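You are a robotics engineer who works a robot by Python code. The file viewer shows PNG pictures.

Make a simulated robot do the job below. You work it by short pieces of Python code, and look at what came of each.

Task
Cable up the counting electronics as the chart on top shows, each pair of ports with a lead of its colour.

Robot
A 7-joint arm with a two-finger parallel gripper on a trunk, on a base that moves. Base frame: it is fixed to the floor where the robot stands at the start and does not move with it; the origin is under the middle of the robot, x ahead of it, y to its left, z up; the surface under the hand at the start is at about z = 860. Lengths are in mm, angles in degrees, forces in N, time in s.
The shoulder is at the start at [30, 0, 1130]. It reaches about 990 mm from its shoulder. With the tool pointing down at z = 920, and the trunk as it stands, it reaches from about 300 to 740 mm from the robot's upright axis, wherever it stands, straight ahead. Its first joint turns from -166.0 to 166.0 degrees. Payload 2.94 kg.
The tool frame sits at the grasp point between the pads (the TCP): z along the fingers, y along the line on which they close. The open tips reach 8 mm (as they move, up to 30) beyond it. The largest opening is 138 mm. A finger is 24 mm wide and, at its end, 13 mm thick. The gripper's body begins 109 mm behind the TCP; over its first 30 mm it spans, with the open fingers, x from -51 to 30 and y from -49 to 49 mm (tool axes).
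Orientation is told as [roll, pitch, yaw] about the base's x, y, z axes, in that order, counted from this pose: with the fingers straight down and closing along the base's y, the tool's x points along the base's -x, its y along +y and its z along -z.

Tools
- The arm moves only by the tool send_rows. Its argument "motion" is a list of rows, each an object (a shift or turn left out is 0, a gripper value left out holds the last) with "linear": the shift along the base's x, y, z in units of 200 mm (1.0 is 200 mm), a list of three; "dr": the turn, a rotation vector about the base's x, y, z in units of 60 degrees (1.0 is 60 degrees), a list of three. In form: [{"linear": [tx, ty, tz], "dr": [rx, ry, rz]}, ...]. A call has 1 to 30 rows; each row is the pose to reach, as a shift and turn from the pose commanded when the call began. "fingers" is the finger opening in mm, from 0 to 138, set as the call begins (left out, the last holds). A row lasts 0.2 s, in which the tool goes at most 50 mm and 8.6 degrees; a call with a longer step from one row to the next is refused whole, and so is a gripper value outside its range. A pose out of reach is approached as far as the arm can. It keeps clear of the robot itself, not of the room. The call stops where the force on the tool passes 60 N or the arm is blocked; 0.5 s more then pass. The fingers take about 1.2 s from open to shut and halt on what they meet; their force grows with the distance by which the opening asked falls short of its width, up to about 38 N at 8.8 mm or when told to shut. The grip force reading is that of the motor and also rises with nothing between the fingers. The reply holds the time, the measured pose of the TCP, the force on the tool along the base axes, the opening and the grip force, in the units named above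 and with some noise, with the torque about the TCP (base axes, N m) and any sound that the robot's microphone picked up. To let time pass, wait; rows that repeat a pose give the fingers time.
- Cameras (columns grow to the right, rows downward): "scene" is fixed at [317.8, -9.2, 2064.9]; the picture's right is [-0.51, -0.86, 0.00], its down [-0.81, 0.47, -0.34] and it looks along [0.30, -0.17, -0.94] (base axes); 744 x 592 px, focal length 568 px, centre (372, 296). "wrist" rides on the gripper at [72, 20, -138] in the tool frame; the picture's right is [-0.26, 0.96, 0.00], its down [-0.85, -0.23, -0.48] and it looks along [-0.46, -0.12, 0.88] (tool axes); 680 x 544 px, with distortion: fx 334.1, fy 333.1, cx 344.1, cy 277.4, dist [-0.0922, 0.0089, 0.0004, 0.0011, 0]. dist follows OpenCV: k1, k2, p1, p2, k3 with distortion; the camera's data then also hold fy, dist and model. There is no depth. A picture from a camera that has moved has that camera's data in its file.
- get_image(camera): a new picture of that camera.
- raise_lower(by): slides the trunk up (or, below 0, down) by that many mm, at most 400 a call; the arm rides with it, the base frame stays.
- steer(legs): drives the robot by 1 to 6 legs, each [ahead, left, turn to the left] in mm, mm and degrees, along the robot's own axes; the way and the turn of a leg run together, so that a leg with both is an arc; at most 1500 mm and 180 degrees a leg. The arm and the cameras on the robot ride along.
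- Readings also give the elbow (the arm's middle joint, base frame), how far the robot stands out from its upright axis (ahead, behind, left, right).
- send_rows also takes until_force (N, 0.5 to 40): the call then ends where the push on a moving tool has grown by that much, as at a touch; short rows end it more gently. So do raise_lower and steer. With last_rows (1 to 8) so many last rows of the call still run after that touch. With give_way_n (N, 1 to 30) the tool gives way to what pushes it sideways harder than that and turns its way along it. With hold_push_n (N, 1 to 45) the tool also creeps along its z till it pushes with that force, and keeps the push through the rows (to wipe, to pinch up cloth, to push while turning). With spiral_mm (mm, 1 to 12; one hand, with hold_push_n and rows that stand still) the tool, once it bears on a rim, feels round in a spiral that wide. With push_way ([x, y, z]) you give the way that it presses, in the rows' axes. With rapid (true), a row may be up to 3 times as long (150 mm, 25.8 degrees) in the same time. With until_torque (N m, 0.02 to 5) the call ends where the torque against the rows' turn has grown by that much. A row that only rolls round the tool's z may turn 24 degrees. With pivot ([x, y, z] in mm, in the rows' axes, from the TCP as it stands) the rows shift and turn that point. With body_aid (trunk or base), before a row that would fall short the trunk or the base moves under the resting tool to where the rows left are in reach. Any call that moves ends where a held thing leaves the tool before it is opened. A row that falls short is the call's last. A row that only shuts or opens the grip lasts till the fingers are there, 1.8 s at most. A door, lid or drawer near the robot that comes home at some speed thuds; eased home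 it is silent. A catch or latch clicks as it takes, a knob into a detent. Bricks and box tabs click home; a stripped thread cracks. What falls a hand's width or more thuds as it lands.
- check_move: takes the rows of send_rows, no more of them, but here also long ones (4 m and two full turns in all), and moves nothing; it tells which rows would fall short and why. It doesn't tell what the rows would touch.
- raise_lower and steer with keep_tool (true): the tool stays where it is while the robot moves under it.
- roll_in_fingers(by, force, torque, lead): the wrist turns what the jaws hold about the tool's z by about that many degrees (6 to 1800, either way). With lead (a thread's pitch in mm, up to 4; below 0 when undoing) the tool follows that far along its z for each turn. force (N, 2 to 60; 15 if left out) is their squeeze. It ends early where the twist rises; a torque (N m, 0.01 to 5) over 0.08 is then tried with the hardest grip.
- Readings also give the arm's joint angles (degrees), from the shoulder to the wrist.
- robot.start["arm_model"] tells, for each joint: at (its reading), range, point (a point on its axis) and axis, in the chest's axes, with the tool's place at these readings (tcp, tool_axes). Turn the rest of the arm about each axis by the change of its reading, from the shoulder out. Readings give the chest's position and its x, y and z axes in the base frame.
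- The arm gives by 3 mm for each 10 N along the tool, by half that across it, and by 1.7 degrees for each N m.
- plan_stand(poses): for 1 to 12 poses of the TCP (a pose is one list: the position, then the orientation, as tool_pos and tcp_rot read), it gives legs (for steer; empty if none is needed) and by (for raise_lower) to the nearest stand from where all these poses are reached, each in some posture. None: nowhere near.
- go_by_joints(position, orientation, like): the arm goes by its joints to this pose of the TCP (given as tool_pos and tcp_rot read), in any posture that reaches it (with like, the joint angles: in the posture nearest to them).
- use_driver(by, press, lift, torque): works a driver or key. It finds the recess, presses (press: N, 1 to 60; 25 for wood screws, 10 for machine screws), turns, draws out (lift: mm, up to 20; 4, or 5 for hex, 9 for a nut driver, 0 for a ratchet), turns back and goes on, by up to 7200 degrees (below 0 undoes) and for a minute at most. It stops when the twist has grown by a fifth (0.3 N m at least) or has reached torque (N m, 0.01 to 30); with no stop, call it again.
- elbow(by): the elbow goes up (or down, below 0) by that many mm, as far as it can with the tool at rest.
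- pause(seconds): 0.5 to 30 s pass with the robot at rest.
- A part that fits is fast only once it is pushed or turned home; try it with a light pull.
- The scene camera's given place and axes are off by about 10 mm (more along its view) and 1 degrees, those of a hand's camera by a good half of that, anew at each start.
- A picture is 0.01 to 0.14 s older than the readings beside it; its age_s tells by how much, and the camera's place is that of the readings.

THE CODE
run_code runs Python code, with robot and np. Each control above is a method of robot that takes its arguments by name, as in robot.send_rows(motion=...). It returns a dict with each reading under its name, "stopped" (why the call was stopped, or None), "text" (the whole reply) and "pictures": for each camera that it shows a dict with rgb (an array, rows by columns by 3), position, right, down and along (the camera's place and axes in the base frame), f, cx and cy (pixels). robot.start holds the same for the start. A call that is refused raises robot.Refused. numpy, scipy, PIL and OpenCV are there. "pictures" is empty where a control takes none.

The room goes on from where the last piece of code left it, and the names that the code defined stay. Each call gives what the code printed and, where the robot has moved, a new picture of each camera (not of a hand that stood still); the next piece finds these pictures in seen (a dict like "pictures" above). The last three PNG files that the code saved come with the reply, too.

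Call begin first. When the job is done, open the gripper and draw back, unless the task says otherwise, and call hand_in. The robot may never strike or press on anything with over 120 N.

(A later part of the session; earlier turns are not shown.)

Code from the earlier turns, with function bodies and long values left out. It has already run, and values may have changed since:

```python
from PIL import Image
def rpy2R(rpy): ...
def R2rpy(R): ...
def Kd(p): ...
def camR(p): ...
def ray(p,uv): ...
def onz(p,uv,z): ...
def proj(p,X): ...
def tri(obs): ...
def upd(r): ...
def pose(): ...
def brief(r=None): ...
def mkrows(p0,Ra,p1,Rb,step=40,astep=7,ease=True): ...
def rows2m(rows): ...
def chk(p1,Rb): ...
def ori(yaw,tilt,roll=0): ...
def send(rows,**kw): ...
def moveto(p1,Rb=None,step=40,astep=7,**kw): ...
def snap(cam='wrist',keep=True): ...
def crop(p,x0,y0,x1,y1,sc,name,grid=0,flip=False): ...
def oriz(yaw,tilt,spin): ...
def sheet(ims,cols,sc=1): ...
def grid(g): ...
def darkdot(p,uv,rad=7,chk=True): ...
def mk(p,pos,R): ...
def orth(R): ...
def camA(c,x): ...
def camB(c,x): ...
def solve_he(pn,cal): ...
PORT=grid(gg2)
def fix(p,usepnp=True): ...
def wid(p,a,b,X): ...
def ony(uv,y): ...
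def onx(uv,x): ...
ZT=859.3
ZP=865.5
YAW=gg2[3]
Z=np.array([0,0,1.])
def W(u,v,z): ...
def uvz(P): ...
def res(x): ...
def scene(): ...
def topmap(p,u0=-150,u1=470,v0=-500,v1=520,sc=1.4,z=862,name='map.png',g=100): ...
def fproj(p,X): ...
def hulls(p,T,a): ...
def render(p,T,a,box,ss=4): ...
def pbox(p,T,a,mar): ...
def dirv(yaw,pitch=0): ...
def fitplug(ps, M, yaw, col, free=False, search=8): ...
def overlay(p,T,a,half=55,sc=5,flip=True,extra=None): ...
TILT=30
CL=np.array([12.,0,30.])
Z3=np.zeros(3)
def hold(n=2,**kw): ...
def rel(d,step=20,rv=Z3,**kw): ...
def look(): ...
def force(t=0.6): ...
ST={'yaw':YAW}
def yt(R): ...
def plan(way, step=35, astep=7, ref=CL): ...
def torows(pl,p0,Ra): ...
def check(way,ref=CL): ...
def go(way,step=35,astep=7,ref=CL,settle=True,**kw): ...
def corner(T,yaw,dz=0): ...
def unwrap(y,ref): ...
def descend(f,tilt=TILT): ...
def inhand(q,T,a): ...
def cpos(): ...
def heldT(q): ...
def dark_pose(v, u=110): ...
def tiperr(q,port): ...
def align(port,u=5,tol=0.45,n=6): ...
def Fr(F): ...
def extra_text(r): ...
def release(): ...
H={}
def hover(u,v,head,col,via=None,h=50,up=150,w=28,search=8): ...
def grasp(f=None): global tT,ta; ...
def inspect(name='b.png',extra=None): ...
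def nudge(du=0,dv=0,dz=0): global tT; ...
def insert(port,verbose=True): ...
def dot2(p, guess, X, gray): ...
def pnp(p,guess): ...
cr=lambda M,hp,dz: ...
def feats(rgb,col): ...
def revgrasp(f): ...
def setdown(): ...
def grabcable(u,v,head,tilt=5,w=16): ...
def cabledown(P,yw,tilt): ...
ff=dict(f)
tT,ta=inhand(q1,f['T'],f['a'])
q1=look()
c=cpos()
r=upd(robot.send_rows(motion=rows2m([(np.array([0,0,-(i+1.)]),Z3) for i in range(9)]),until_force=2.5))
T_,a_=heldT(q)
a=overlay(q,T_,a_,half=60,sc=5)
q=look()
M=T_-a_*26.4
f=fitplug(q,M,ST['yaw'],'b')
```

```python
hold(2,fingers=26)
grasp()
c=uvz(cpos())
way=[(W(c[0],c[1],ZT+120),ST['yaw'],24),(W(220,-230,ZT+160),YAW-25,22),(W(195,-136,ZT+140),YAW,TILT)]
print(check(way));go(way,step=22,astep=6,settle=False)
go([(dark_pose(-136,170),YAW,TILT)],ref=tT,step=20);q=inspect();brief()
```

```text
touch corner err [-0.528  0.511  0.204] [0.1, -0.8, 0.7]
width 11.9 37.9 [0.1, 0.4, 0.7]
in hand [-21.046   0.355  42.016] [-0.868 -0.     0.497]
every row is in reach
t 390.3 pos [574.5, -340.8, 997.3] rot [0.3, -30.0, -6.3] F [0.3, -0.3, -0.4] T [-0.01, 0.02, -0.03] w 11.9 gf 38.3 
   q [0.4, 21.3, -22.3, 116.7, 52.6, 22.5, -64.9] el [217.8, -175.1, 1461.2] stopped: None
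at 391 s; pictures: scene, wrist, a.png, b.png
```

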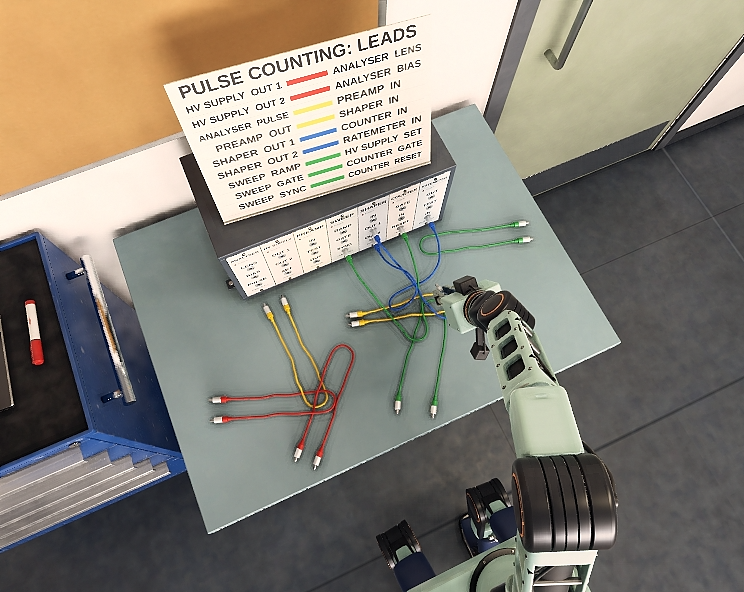

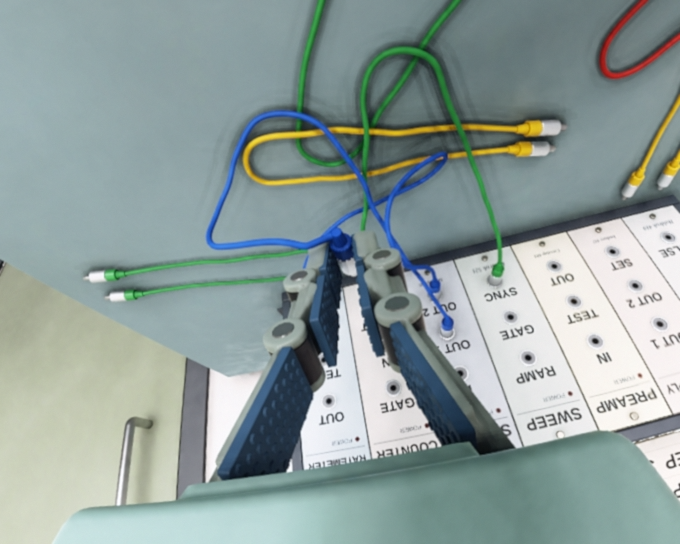

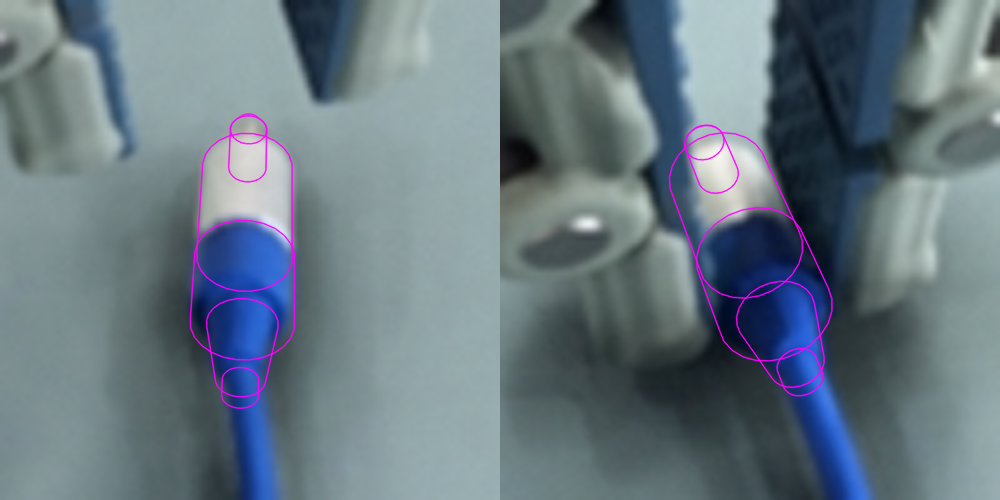

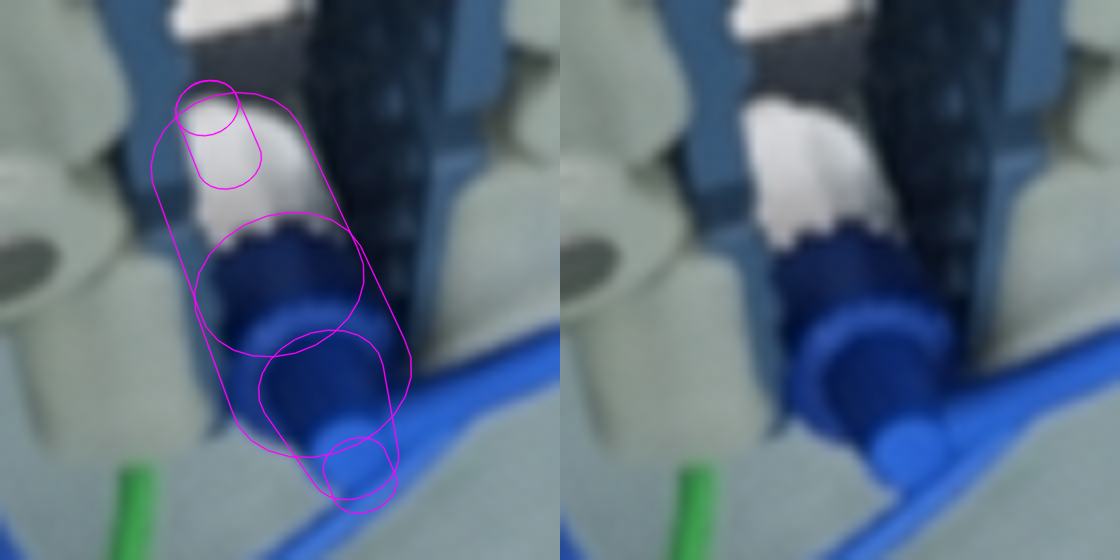

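```python
def pitchn(deg):
    global ta
    R=ori(YAW,TILT);a=R@ta;a=a+Z*np.tan(np.radians(deg));ta=R.T@(a/np.linalg.norm(a))
nudge(dz=-1.1);pitchn(-2)
q=insert(PORT[5][1])
go([(W(130,-136,ZT+220),YAW,TILT),(W(260,-200,ZT+230),YAW,10)]);upd(robot.pause(seconds=1));brief()
q=look();topmap(q,u0=-50,u1=430,v0=-480,v1=200,sc=2,name='b.png',g=50);
```

```text
align [ 7.48  -0.678  0.061] [-0.024 -1.649] 5
  align [ 5.519 -0.     0.01 ] [-0.183 -0.313] 6
   [ 3.   0.3 -0.4] [-0.2 -0.3] [0.3 0.4 0.6] 11.9 []
   [-0.4  0.1 -0. ] [-0.2 -0.3] [ 1.1 -0.2  0.3] 11.9 []
   [-1.7 -0.6  0.1] [-0.2 -0.3] [-0.1  0.  -0.3] 11.9 []
   [-3.7 -0.6 -0. ] [-0.2 -0.4] [ 2.9 -0.6 -0.5] 11.9 []
   [-5.4 -0.6 -0.1] [-0.1 -0.6] [ 3.8  0.5 -0.4] 11.9 []
   [-6.1 -0.6 -0.1] [-0.2 -0.7] [ 7.5 -0.3  0.9] 11.9 []
   [-7.3 -0.6 -0.1] [-0.1 -0.8] [ 9.4 -0.3  0.7] 11.9 []
   [-10.9  -0.6  -0.2] [-0.2 -0.8] [ 6.9  0.3 -0.5] 11.9 ['heard: snap']
   [-11.2  -0.6  -0.3] [-0.1 -0.8] [10.1  0.3  0.7] 11.9 []
   [-11.2  -0.6  -0.2] [-0.2 -0.2] [-3.2  0.4 -0.8] 11.9 []
pull test True depth -11.2 -11.2
t 410.5 pos [525.2, -400.7, 1121.0] rot [-0.1, -10.2, -6.4] F [-0.2, 0.5, -0.4] T [-0.02, -0.03, -0.01] w 25.7 gf 0.0 
   q [-8.2, 22.8, -43.5, 90.5, 22.8, 65.3, -40.2] el [223.5, -166.1, 1456.6] stopped: None
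at 410 s; pictures: scene, wrist, a.png, b.png
```

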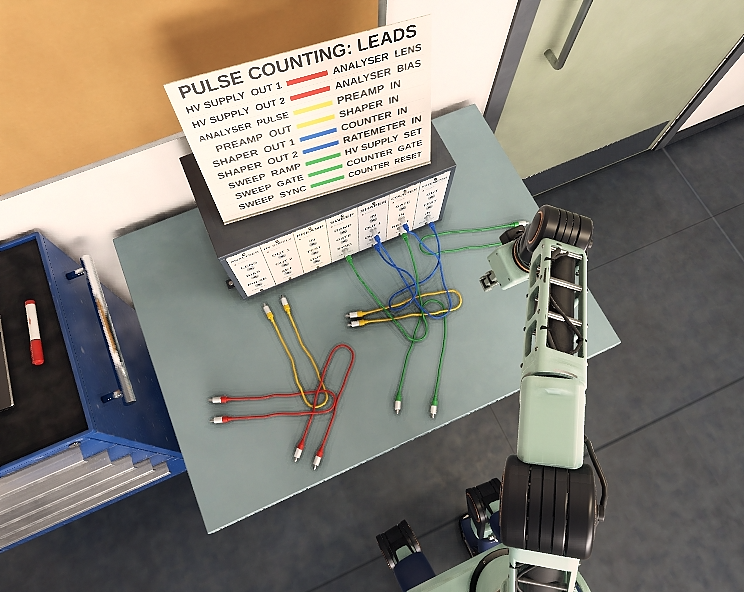

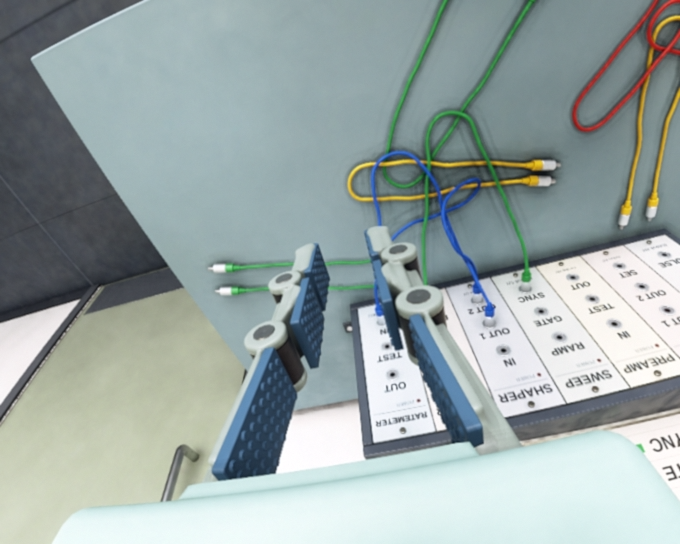

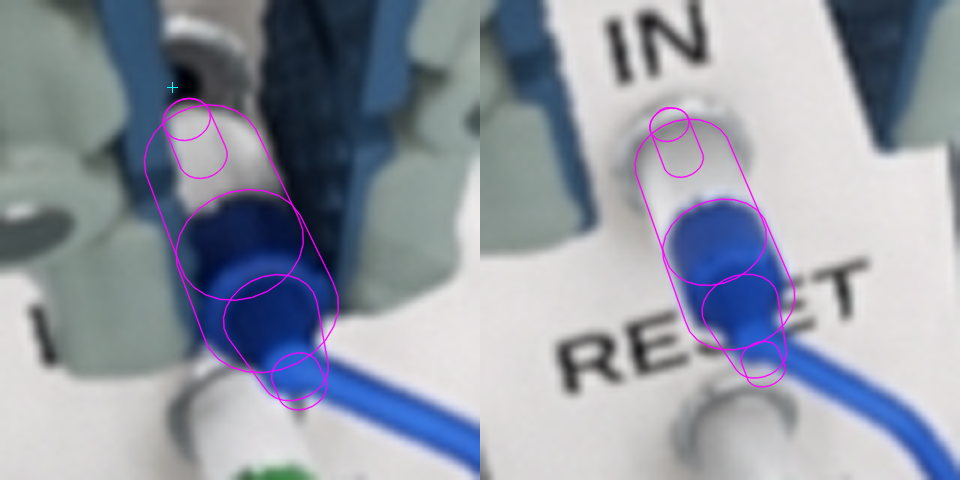

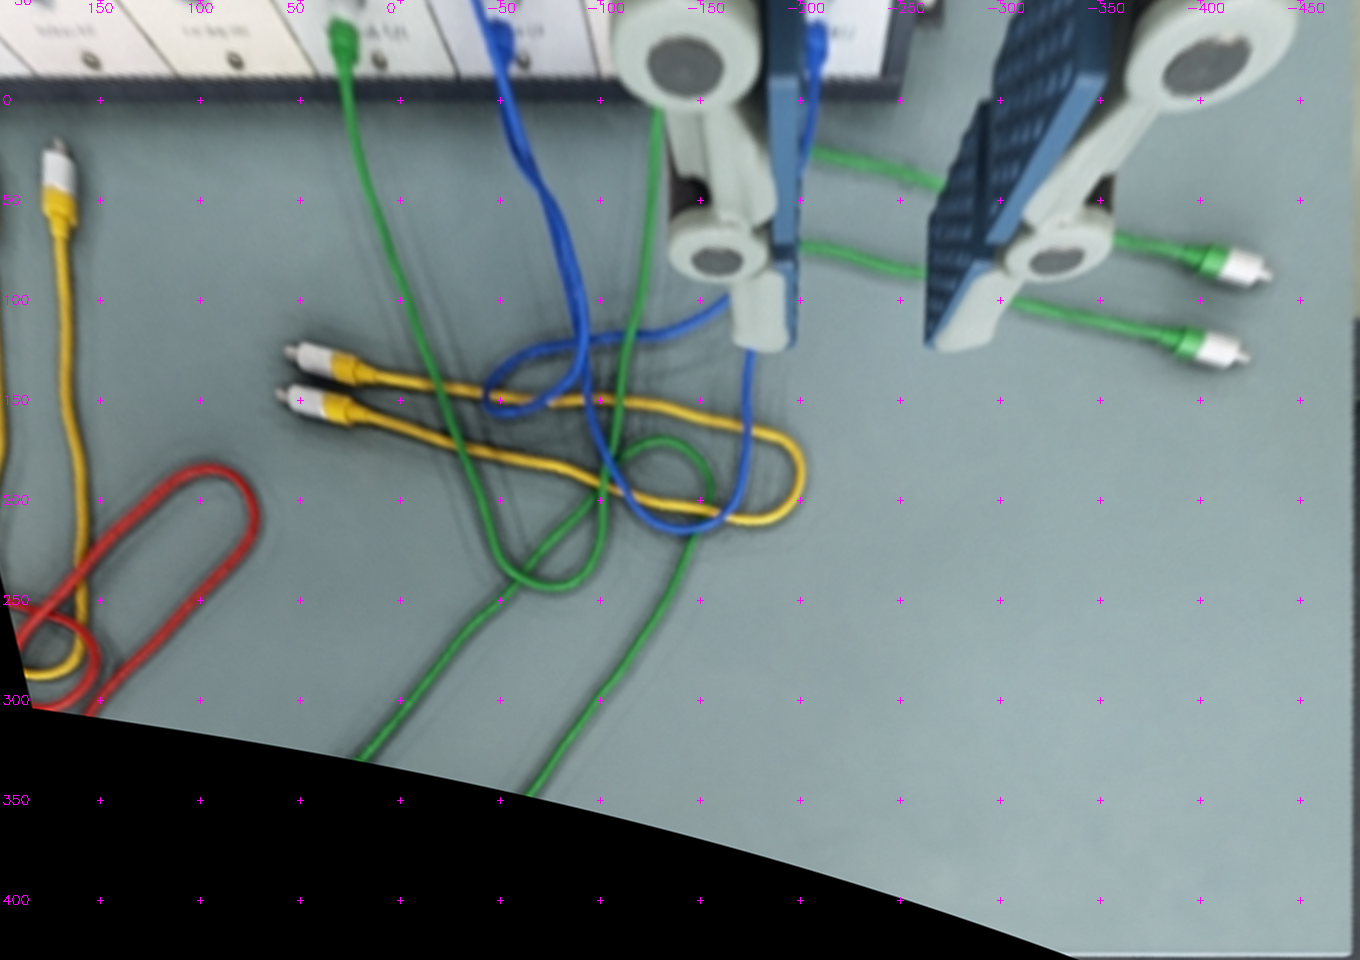

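```python
BACK=34.5
f=hover(122,-400,-103,'g',via=[(W(180,-380,ZT+200),YAW-70,15)]);assert f['q']>0.6
grasp()
c=uvz(cpos())
way=[(W(c[0]+20,c[1]-10,ZT+70),ST['yaw'],TILT),(W(260,-420,ZT+130),YAW-90,TILT),(W(290,-300,ZT+200),YAW-30,22),(W(260,-136,ZT+190),YAW,25)]
print(check(way));go(way,step=20,astep=5,settle=False)
go([(dark_pose(-136,215),YAW,TILT)],ref=tT,step=20);q=inspect();brief();topmap(scene());
```

```text
plug [ 124.672 -397.061  865.5  ] -106.1 q 0.84 joints [11.1, 75.3, -43.7, 31.6, 13.1, 72.7, 77.2]
touch corner err [-1.11  -0.154 -0.389] [-0.5, 0.7, 1.1]
width 12.0 37.5 [-0.6, 0.0, -0.8]
in hand [-20.747   1.017  41.119] [-0.867  0.001  0.498]
every row is in reach
STOPPED: stopped in row 8: the held thing left the tool; the commanded pose is now the measured one
Traceback (most recent call last):
  File "code55", line 6, in <module>
    print(check(way));go(way,step=20,astep=5,settle=False)
                      ~~^^^^^^^^^^^^^^^^^^^^^^^^^^^^^^^^^^
  File "code19", line 28, in go
    if r['stopped']: raise RuntimeError(r['text'])
                     ^^^^^^^^^^^^^^^^^^^^^^^^^^^^^
RuntimeError: t: 423.2
tool_pos: [573.0, -610.0, 981.5]
tcp_rot: [-0.1, -30.1, -107.3]
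wrist_force: [-0.5, 0.7, 0.3]
torque: [0.0, -0.1, 0.0]
gripper_width: 0.2
grasp_force: 30.4
joint angles: [5.1, 61.2, -44.1, 58.1, 10.1, 60.2, 69.6]
elbow: [374.1, -230.4, 1290.4]
joints allow a turn about the tool's z of: [120.0, -270.0]
trunk travel left (down, up): [-358.0, 96.0]
robot x, y, heading: [29.5, -141.8, -6.6]
stands out: [670.0, 283.0, 283.0, 431.0]
chest position: [28.5, -141.8, 1137.3]
chest axes: [[0.9939, -0.1104, 0.0007], [0.1104, 0.9939, -0.0001], [-0.0007, 0.0002, 1.0]]
stopped in row 8: the held thing left the tool; the commanded pose is now the measured one
at 423 s; pictures: scene, wrist, a.png
```

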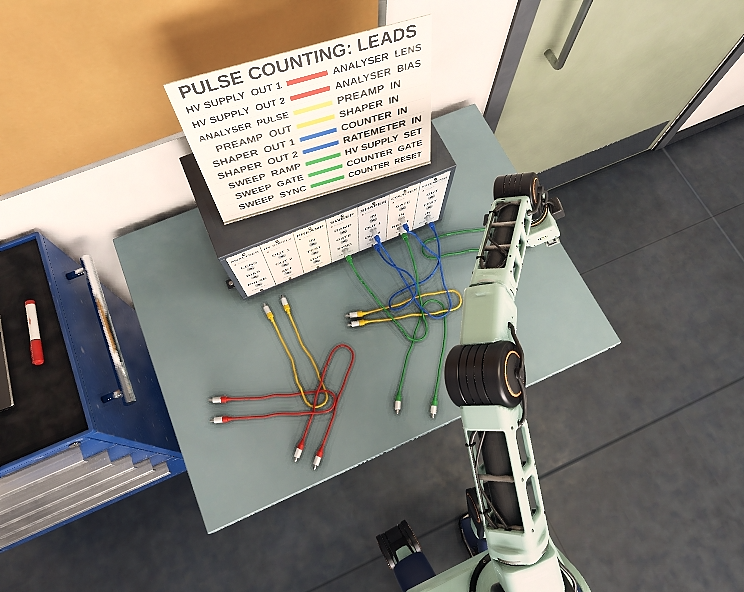

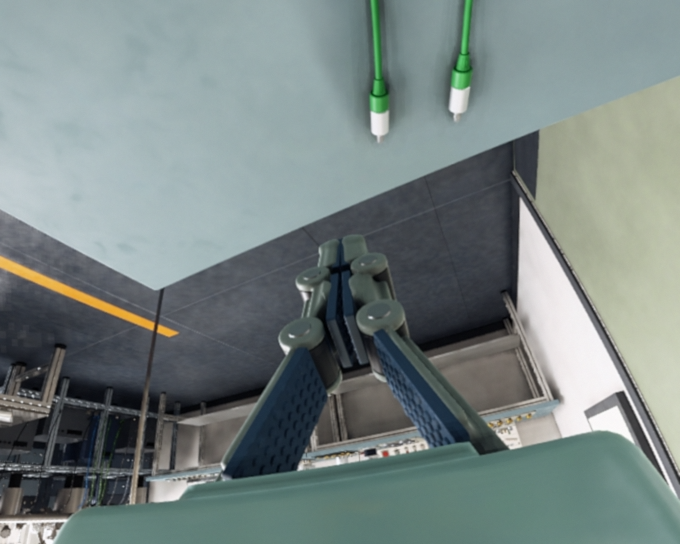

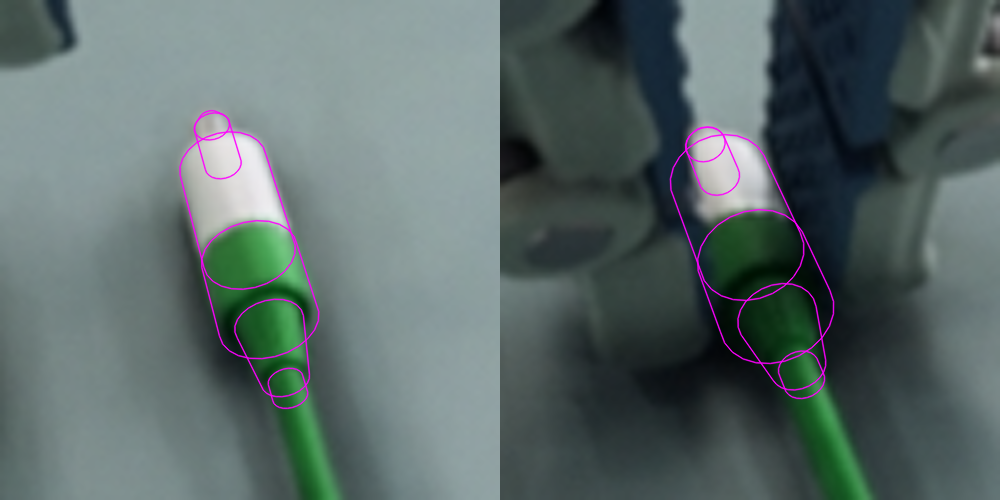

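```python
q=look();f=fitplug(q,onz(q,[(379,110)],ZP)[0],YAW-104,'g');m=uvz(f['M']);print(m,f['yaw']-YAW,f['q'])
f=hover(m[0],m[1],unwrap(f['yaw']-YAW,-100),'g',up=80);assert f['q']>0.6
grasp()
for i in range(3):
    r=rel([0,0,3],step=1.5);print(uvz(cpos()),r['gripper_width'],r['wrist_force'],r['trunk travel left (down, up)'])
q=inspect()
```

```text
[ 138.752 -399.289  865.5  ] -108.70876776014569 0.8872285813577311
plug [ 136.709 -399.025  865.5  ] -109.1 q 0.8 joints [11.9, 76.2, -43.4, 29.2, 12.1, 76.8, 82.5]
touch corner err [ 0.208 -0.729 -0.204] [-0.1, 0.0, 1.3]
width 12.1 38.3 [-0.5, 0.0, 0.3]
in hand [-20.57   -0.529  41.202] [-0.869 -0.001  0.495]
[ 134.143 -392.316  862.596] 12.1 [-0.8, -0.3, -0.4] [-358.0, 96.0]
[ 133.614 -391.653  865.996] 12.1 [0.2, 0.8, 0.2] [-358.0, 96.0]
[ 132.994 -392.69   869.296] 12.1 [0.2, -0.3, -0.3] [-358.0, 96.0]
at 432 s; pictures: scene, wrist, a.png, b.png
```

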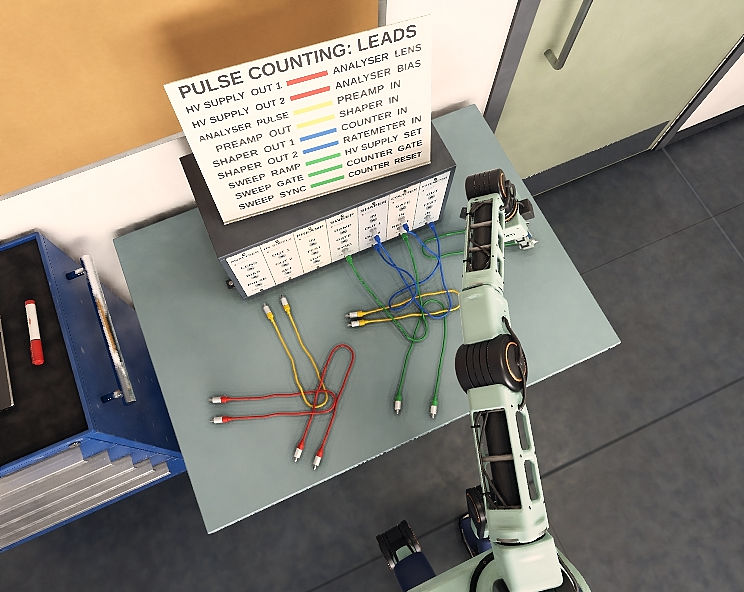

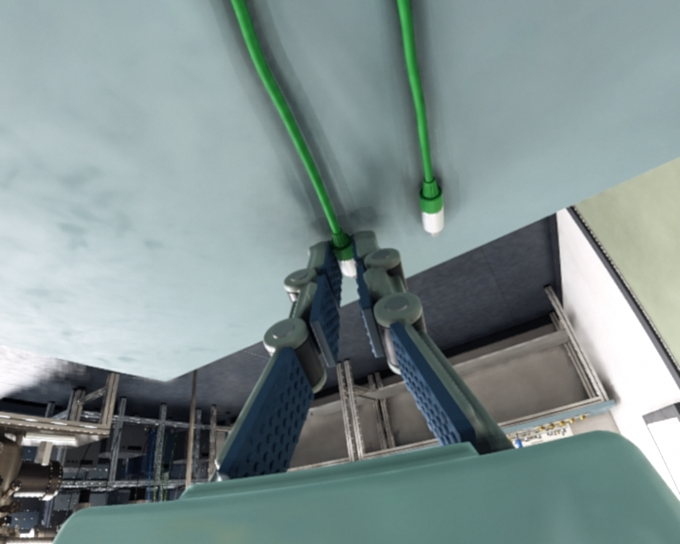

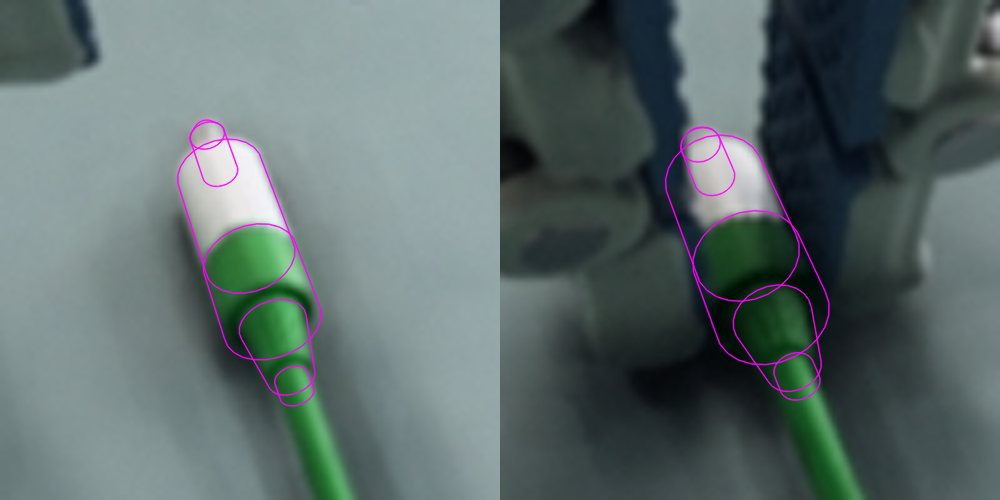

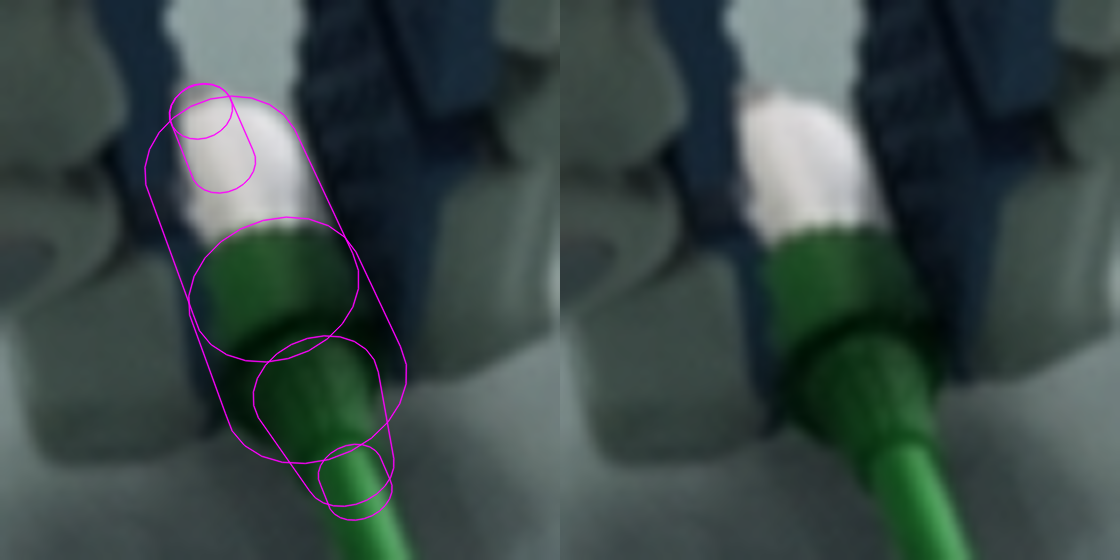

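```python
for d in ([0,0,15],[0,0,15],[0,0,15],[-10,0,15],[-20,0,10],[-30,0,10]):
    r=rel(d,step=6);print(uvz(cpos()),r['gripper_width'],r['grasp_force'],r['wrist_force'],r['torque'])
    if r['stopped']: break
q=inspect()
```

```text
[ 133.337 -392.326  884.096] 12.1 37.4 [-0.6, 0.0, 1.0] [-0.01, -0.01, 0.01]
[ 133.037 -393.198  898.296] 12.1 37.4 [0.2, 0.9, -0.3] [0.02, 0.0, -0.02]
[ 134.143 -392.316  913.896] 12.1 37.6 [-0.7, 0.7, 0.2] [-0.01, 0.02, 0.0]
[ 143.098 -393.224  929.396] 12.1 38.2 [0.6, -0.4, 0.4] [0.01, 0.01, 0.0]
[ 163.307 -396.529  939.997] 12.1 37.6 [0.0, -0.4, 0.0] [-0.01, 0.01, 0.0]
[ 194.026 -398.981  947.397] 12.1 37.8 [0.8, -0.6, 0.1] [-0.02, -0.04, 0.02]
at 439 s; pictures: scene, wrist, b.png
```

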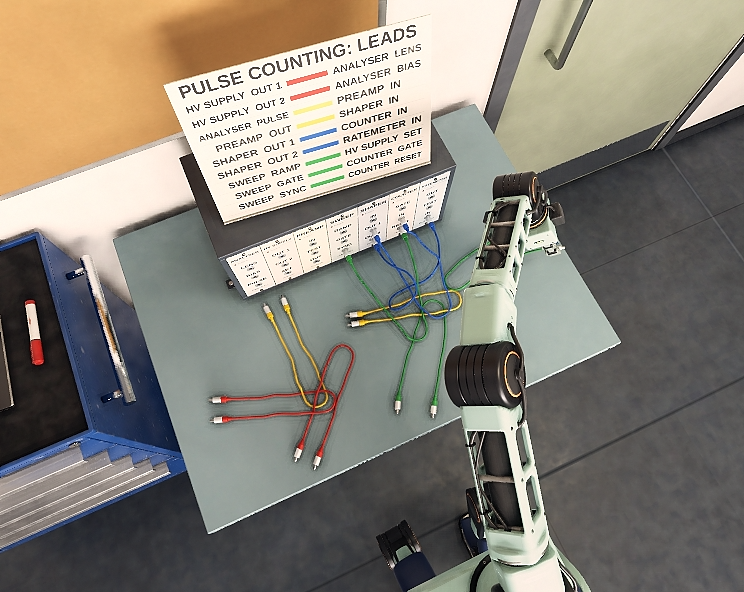

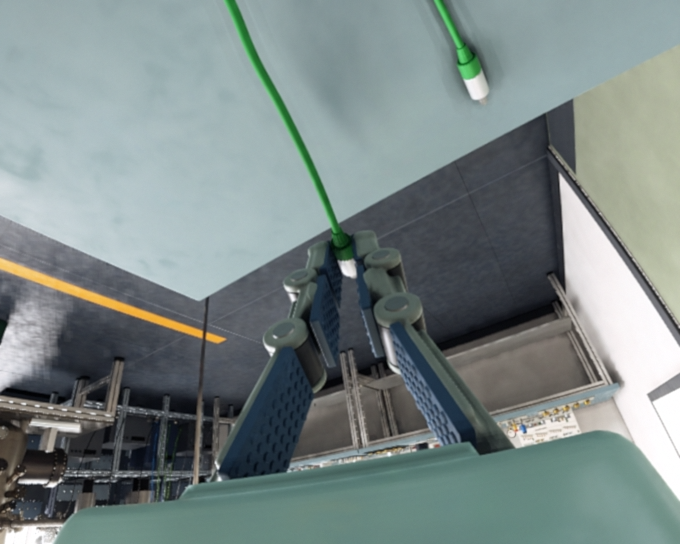

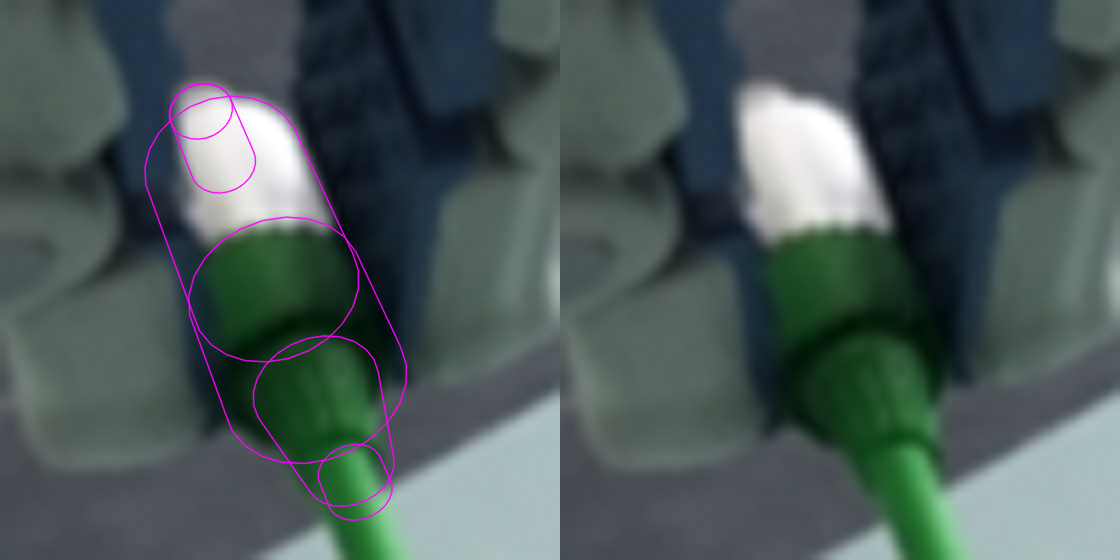

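```python
way=[(W(260,-420,ZT+130),YAW-90,TILT),(W(290,-300,ZT+200),YAW-30,22),(W(260,-136,ZT+190),YAW,25)]
print(check(way));go(way,step=14,astep=4,settle=False)
go([(dark_pose(-136,215),YAW,TILT)],ref=tT,step=14);q=inspect();brief();topmap(scene());
```

```text
every row is in reach
t 447.8 pos [530.8, -339.4, 1026.2] rot [0.1, -29.9, -6.4] F [-0.6, 0.8, 0.0] T [0.0, -0.01, 0.03] w 12.1 gf 38.0 
   q [20.5, 11.7, -1.4, 122.8, 33.1, 20.5, -50.4] el [157.3, -193.9, 1483.9] stopped: None
at 448 s; pictures: scene, wrist, b.png, map.png
```

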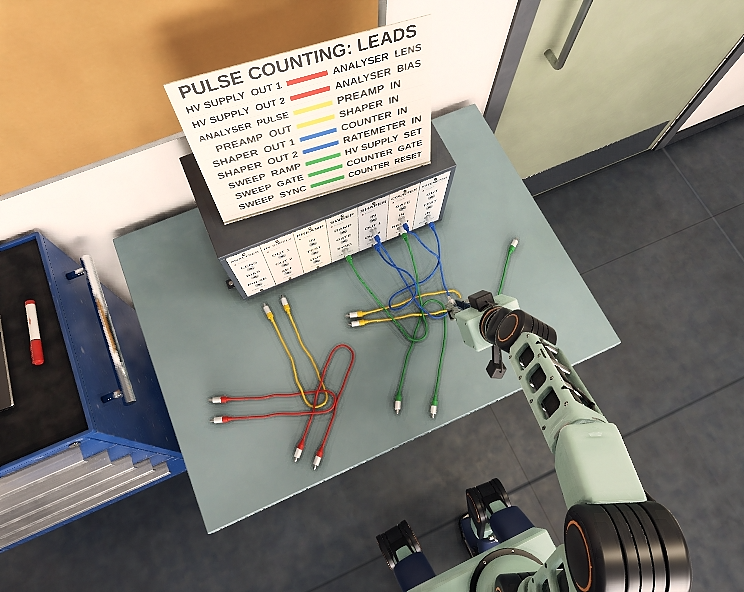

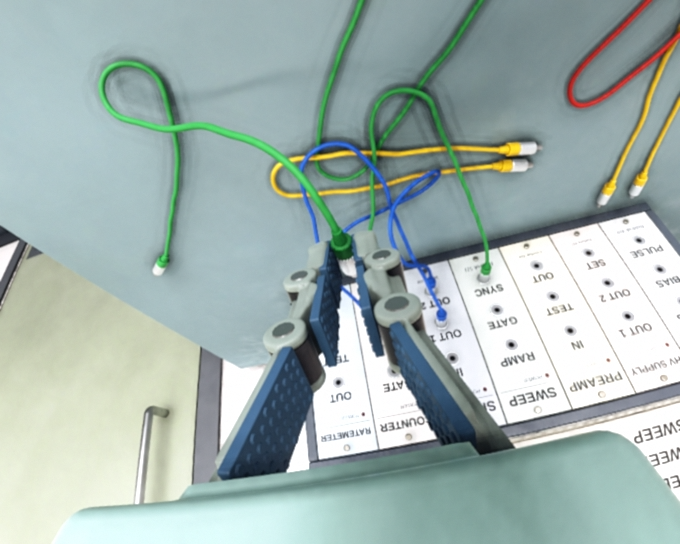

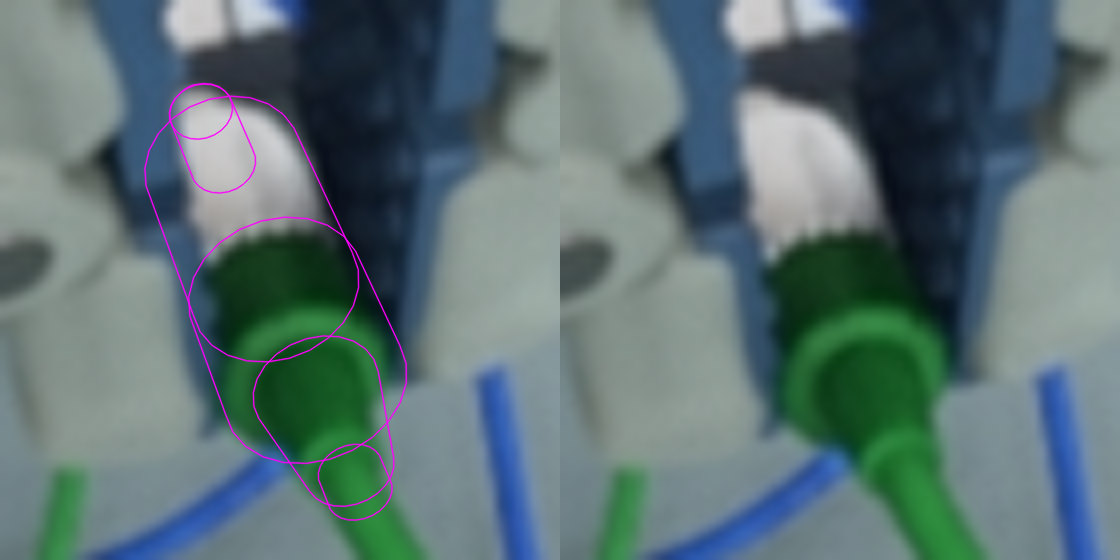

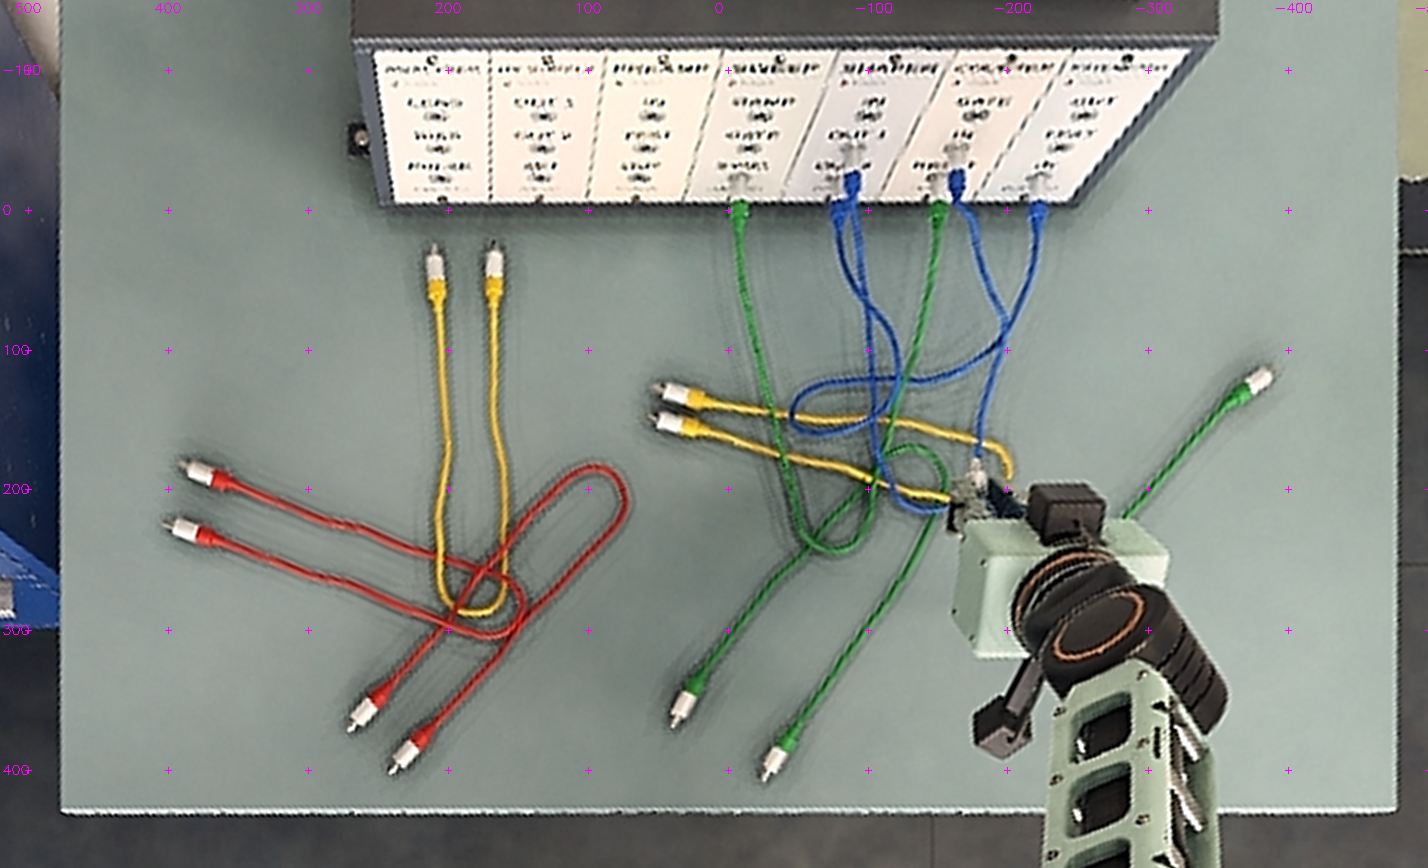

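```python
nudge(dz=-0.5);pitchn(-1.5)
q=insert(PORT[5][0])
go([(W(130,-136,ZT+250),YAW,TILT),(W(260,-240,ZT+230),YAW,10)]);upd(robot.pause(seconds=1));brief()
q=look();topmap(q,u0=-50,u1=430,v0=-480,v1=200,sc=2,name='b.png',g=50);
```

```text
align [8.903 0.148 1.088] [ 0.161 -0.936] 7
  align [ 4.583  0.785 -0.259] [0.119 0.061] 7
  align [ 3.889 -0.375 -0.317] [0.118 0.058] 7
  align [ 3.94  -0.335 -0.287] [0.114 0.043] 7
   [ 2.3  0.5 -0. ] [0.1 0. ] [ 0.3  0.9 -0.2] 12.1 []
   [ 0.4 -0.3  0.3] [0.  0.1] [ 0.4 -1.3 -0.2] 12.1 []
   [-1.4 -0.3  0.3] [0.1 0. ] [ 1.9 -0.8 -0.8] 12.1 []
   [-3.3 -0.3  0.3] [ 0.  -0.2] [ 4.9 -1.4 -0.5] 12.1 []
   [-4.1 -0.3  0.3] [ 0.1 -0.4] [ 8.3 -0.6  0.4] 12.1 []
   [-5.  -0.3  0.3] [ 0.1 -0.6] [10.1 -1.7 -0.9] 12.1 []
   [-9.  -0.3  0.3] [ 0.2 -0.4] [8.6 0.  1.5] 12.1 ['heard: snap']
   [-9.1 -0.3  0.3] [ 0.1 -0.7] [11.9 -0.9  1.5] 12.1 []
   [-9.  -0.3  0.5] [0.1 0.2] [-1.9 -1.9 -1. ] 12.1 []
   [-9.  -0.3  0.5] [0.1 0.5] [-5.4 -0.9 -1.3] 12.1 []
pull test True depth -9.1 -9.0
t 469.1 pos [518.5, -439.8, 1122.7] rot [-0.1, -10.3, -6.3] F [0.2, -0.1, 0.9] T [0.0, -0.01, 0.01] w 25.4 gf 0.0 
   q [15.4, 21.2, -17.8, 87.4, 13.0, 64.0, -36.3] el [204.8, -214.4, 1463.5] stopped: None
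at 469 s; pictures: scene, wrist, a.png, b.png
```

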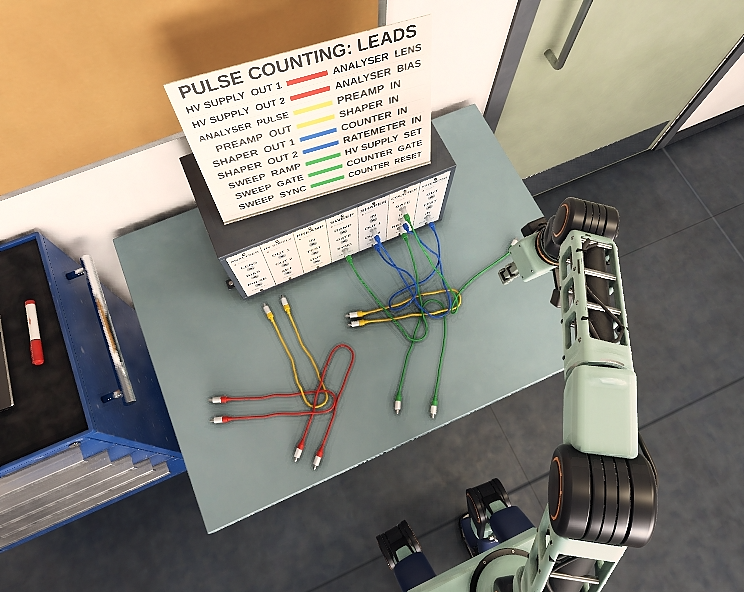

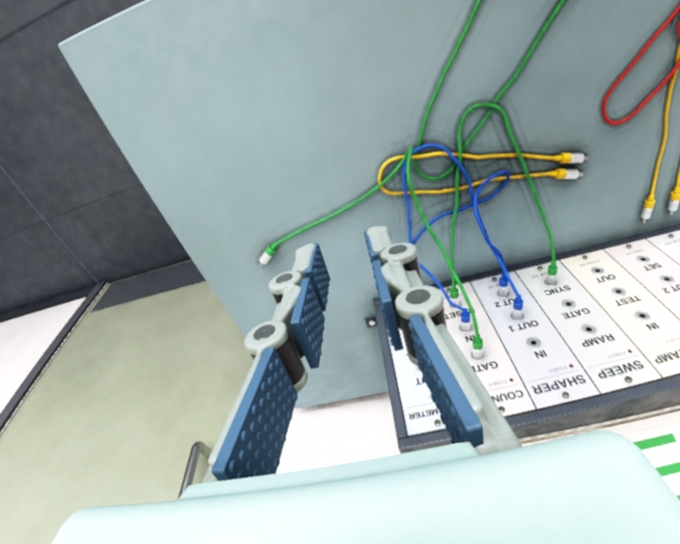

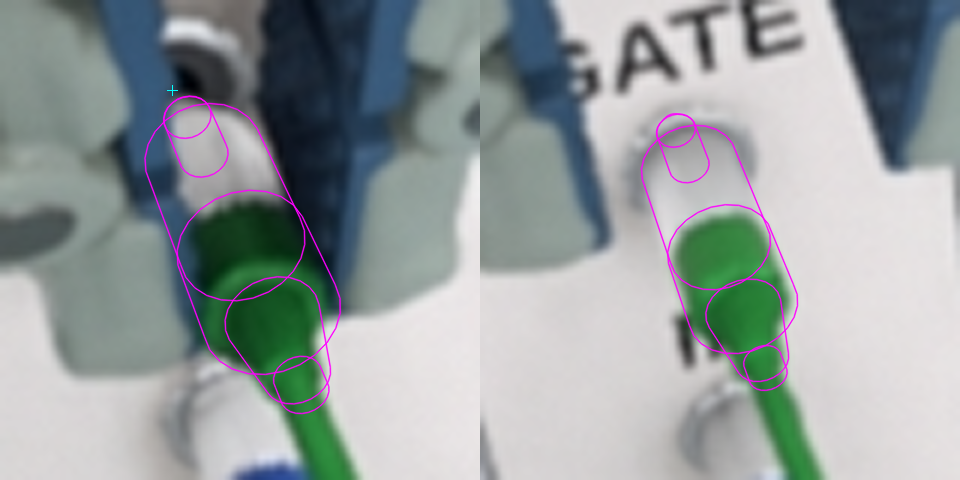

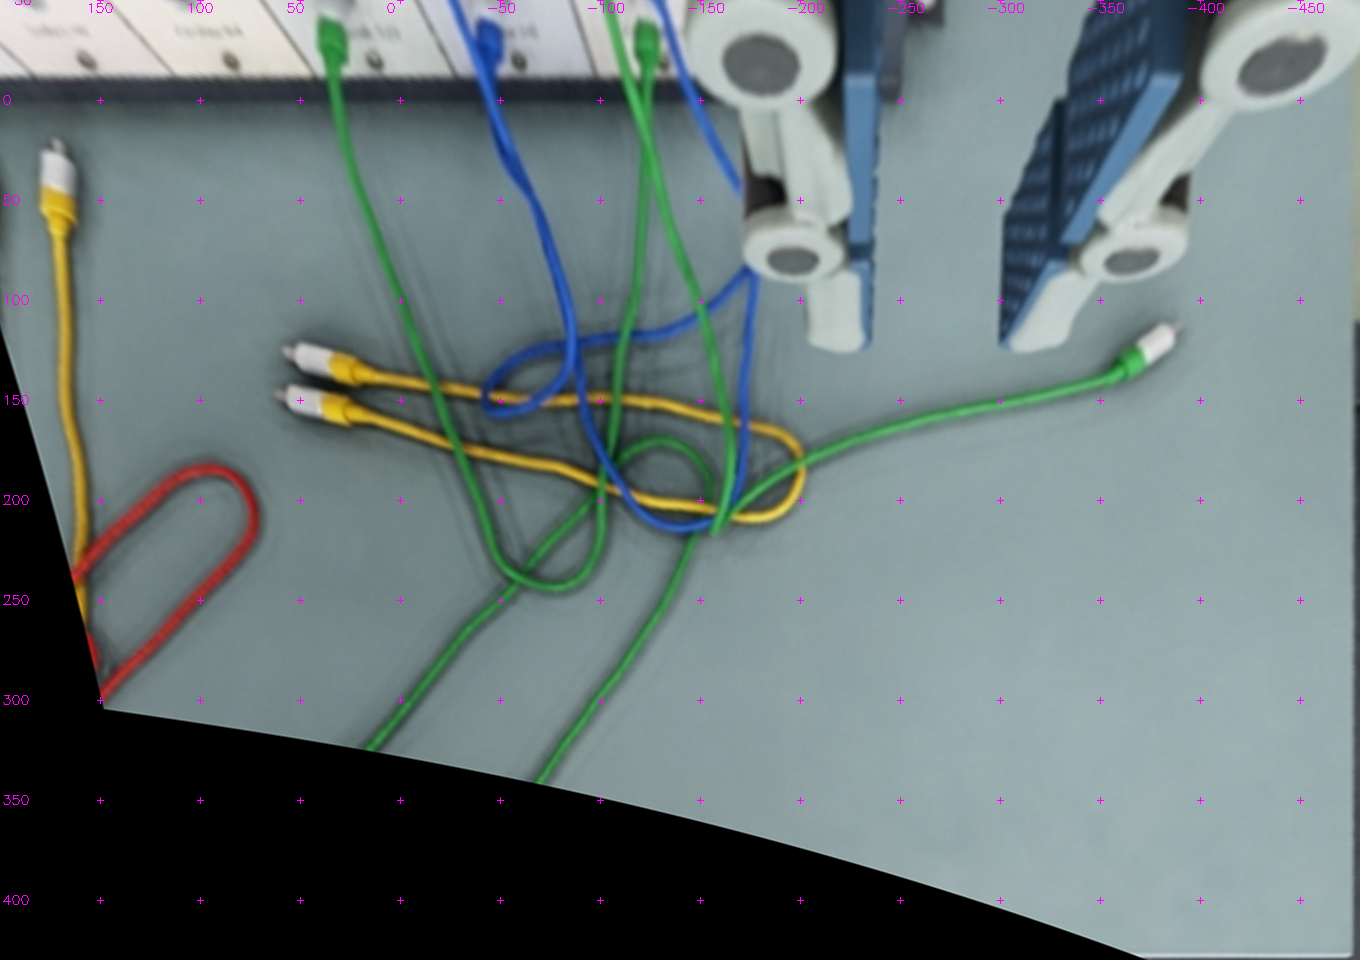

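```python
def grasp(f=None):
    global tT,ta
    f=f or H['f']
    q0=descend(f)
    rel([0,0,-1.3])
    r=hold(3,fingers=0);print('width',r['gripper_width'],r['grasp_force'],r['wrist_force'])
    q1=look();tT,ta=inhand(q1,f['T'],f['a']);print('in hand',tT,ta)
    tT[1]=-0.8;ta=np.array([ta[0],0,ta[2]]);ta/=np.linalg.norm(ta)
    c=q1['Tp']+q1['TR']@CL;print('corner z',c[2],q1['npnp'])
    if abs(c[2]-858.8)<1.8 and q1['npnp']<5: tT=tT+(q1['TR'].T@Z)*(c[2]-858.8)*0.7
    H['ims']+=[overlay(q1,*heldT(q1),half=50,sc=5)]
    Image.fromarray(np.hstack(H['ims'])).save('a.png')
    if not 10.8<r['gripper_width']<12.8: raise RuntimeError('odd width')
    r=rel([0,0,6],step=1.5);r=rel([0,0,24],step=6);print('lifted',r['gripper_width'])
f=hover(127,-370,-52,'g');assert f['q']>0.6
grasp()
c=uvz(cpos())
way=[(W(c[0]+20,c[1],ZT+130),ST['yaw'],TILT),(W(260,-230,ZT+180),YAW-20,22),(W(260,-40,ZT+170),YAW,22)]
print(check(way));go(way,step=15,astep=4,settle=False)
go([(dark_pose(0,170),YAW,TILT)],ref=tT,step=14);q=inspect();brief()
```

```text
plug [ 130.418 -367.513  865.5  ] -55.4 q 0.8 joints [7.4, 50.5, -30.1, 80.7, 18.9, 26.9, 14.9]
touch corner err [ 0.731 -0.167  0.296] [-0.3, 0.0, 1.0]
width 11.7 37.6 [-0.4, -0.1, 1.1]
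in hand [-23.092  -1.469  42.032] [-0.868 -0.001  0.497]
corner z 858.5033885170624 0
lifted 11.7
every row is in reach
t 489.5 pos [588.9, -205.2, 997.5] rot [-0.2, -29.8, -6.5] F [-0.1, -0.4, -0.3] T [-0.03, 0.01, -0.03] w 11.7 gf 37.9 
   q [-7.1, 17.3, -8.1, 121.4, 10.6, 11.8, -9.6] el [199.1, -148.4, 1475.7] stopped: None
at 490 s; pictures: scene, wrist, a.png, b.png
```

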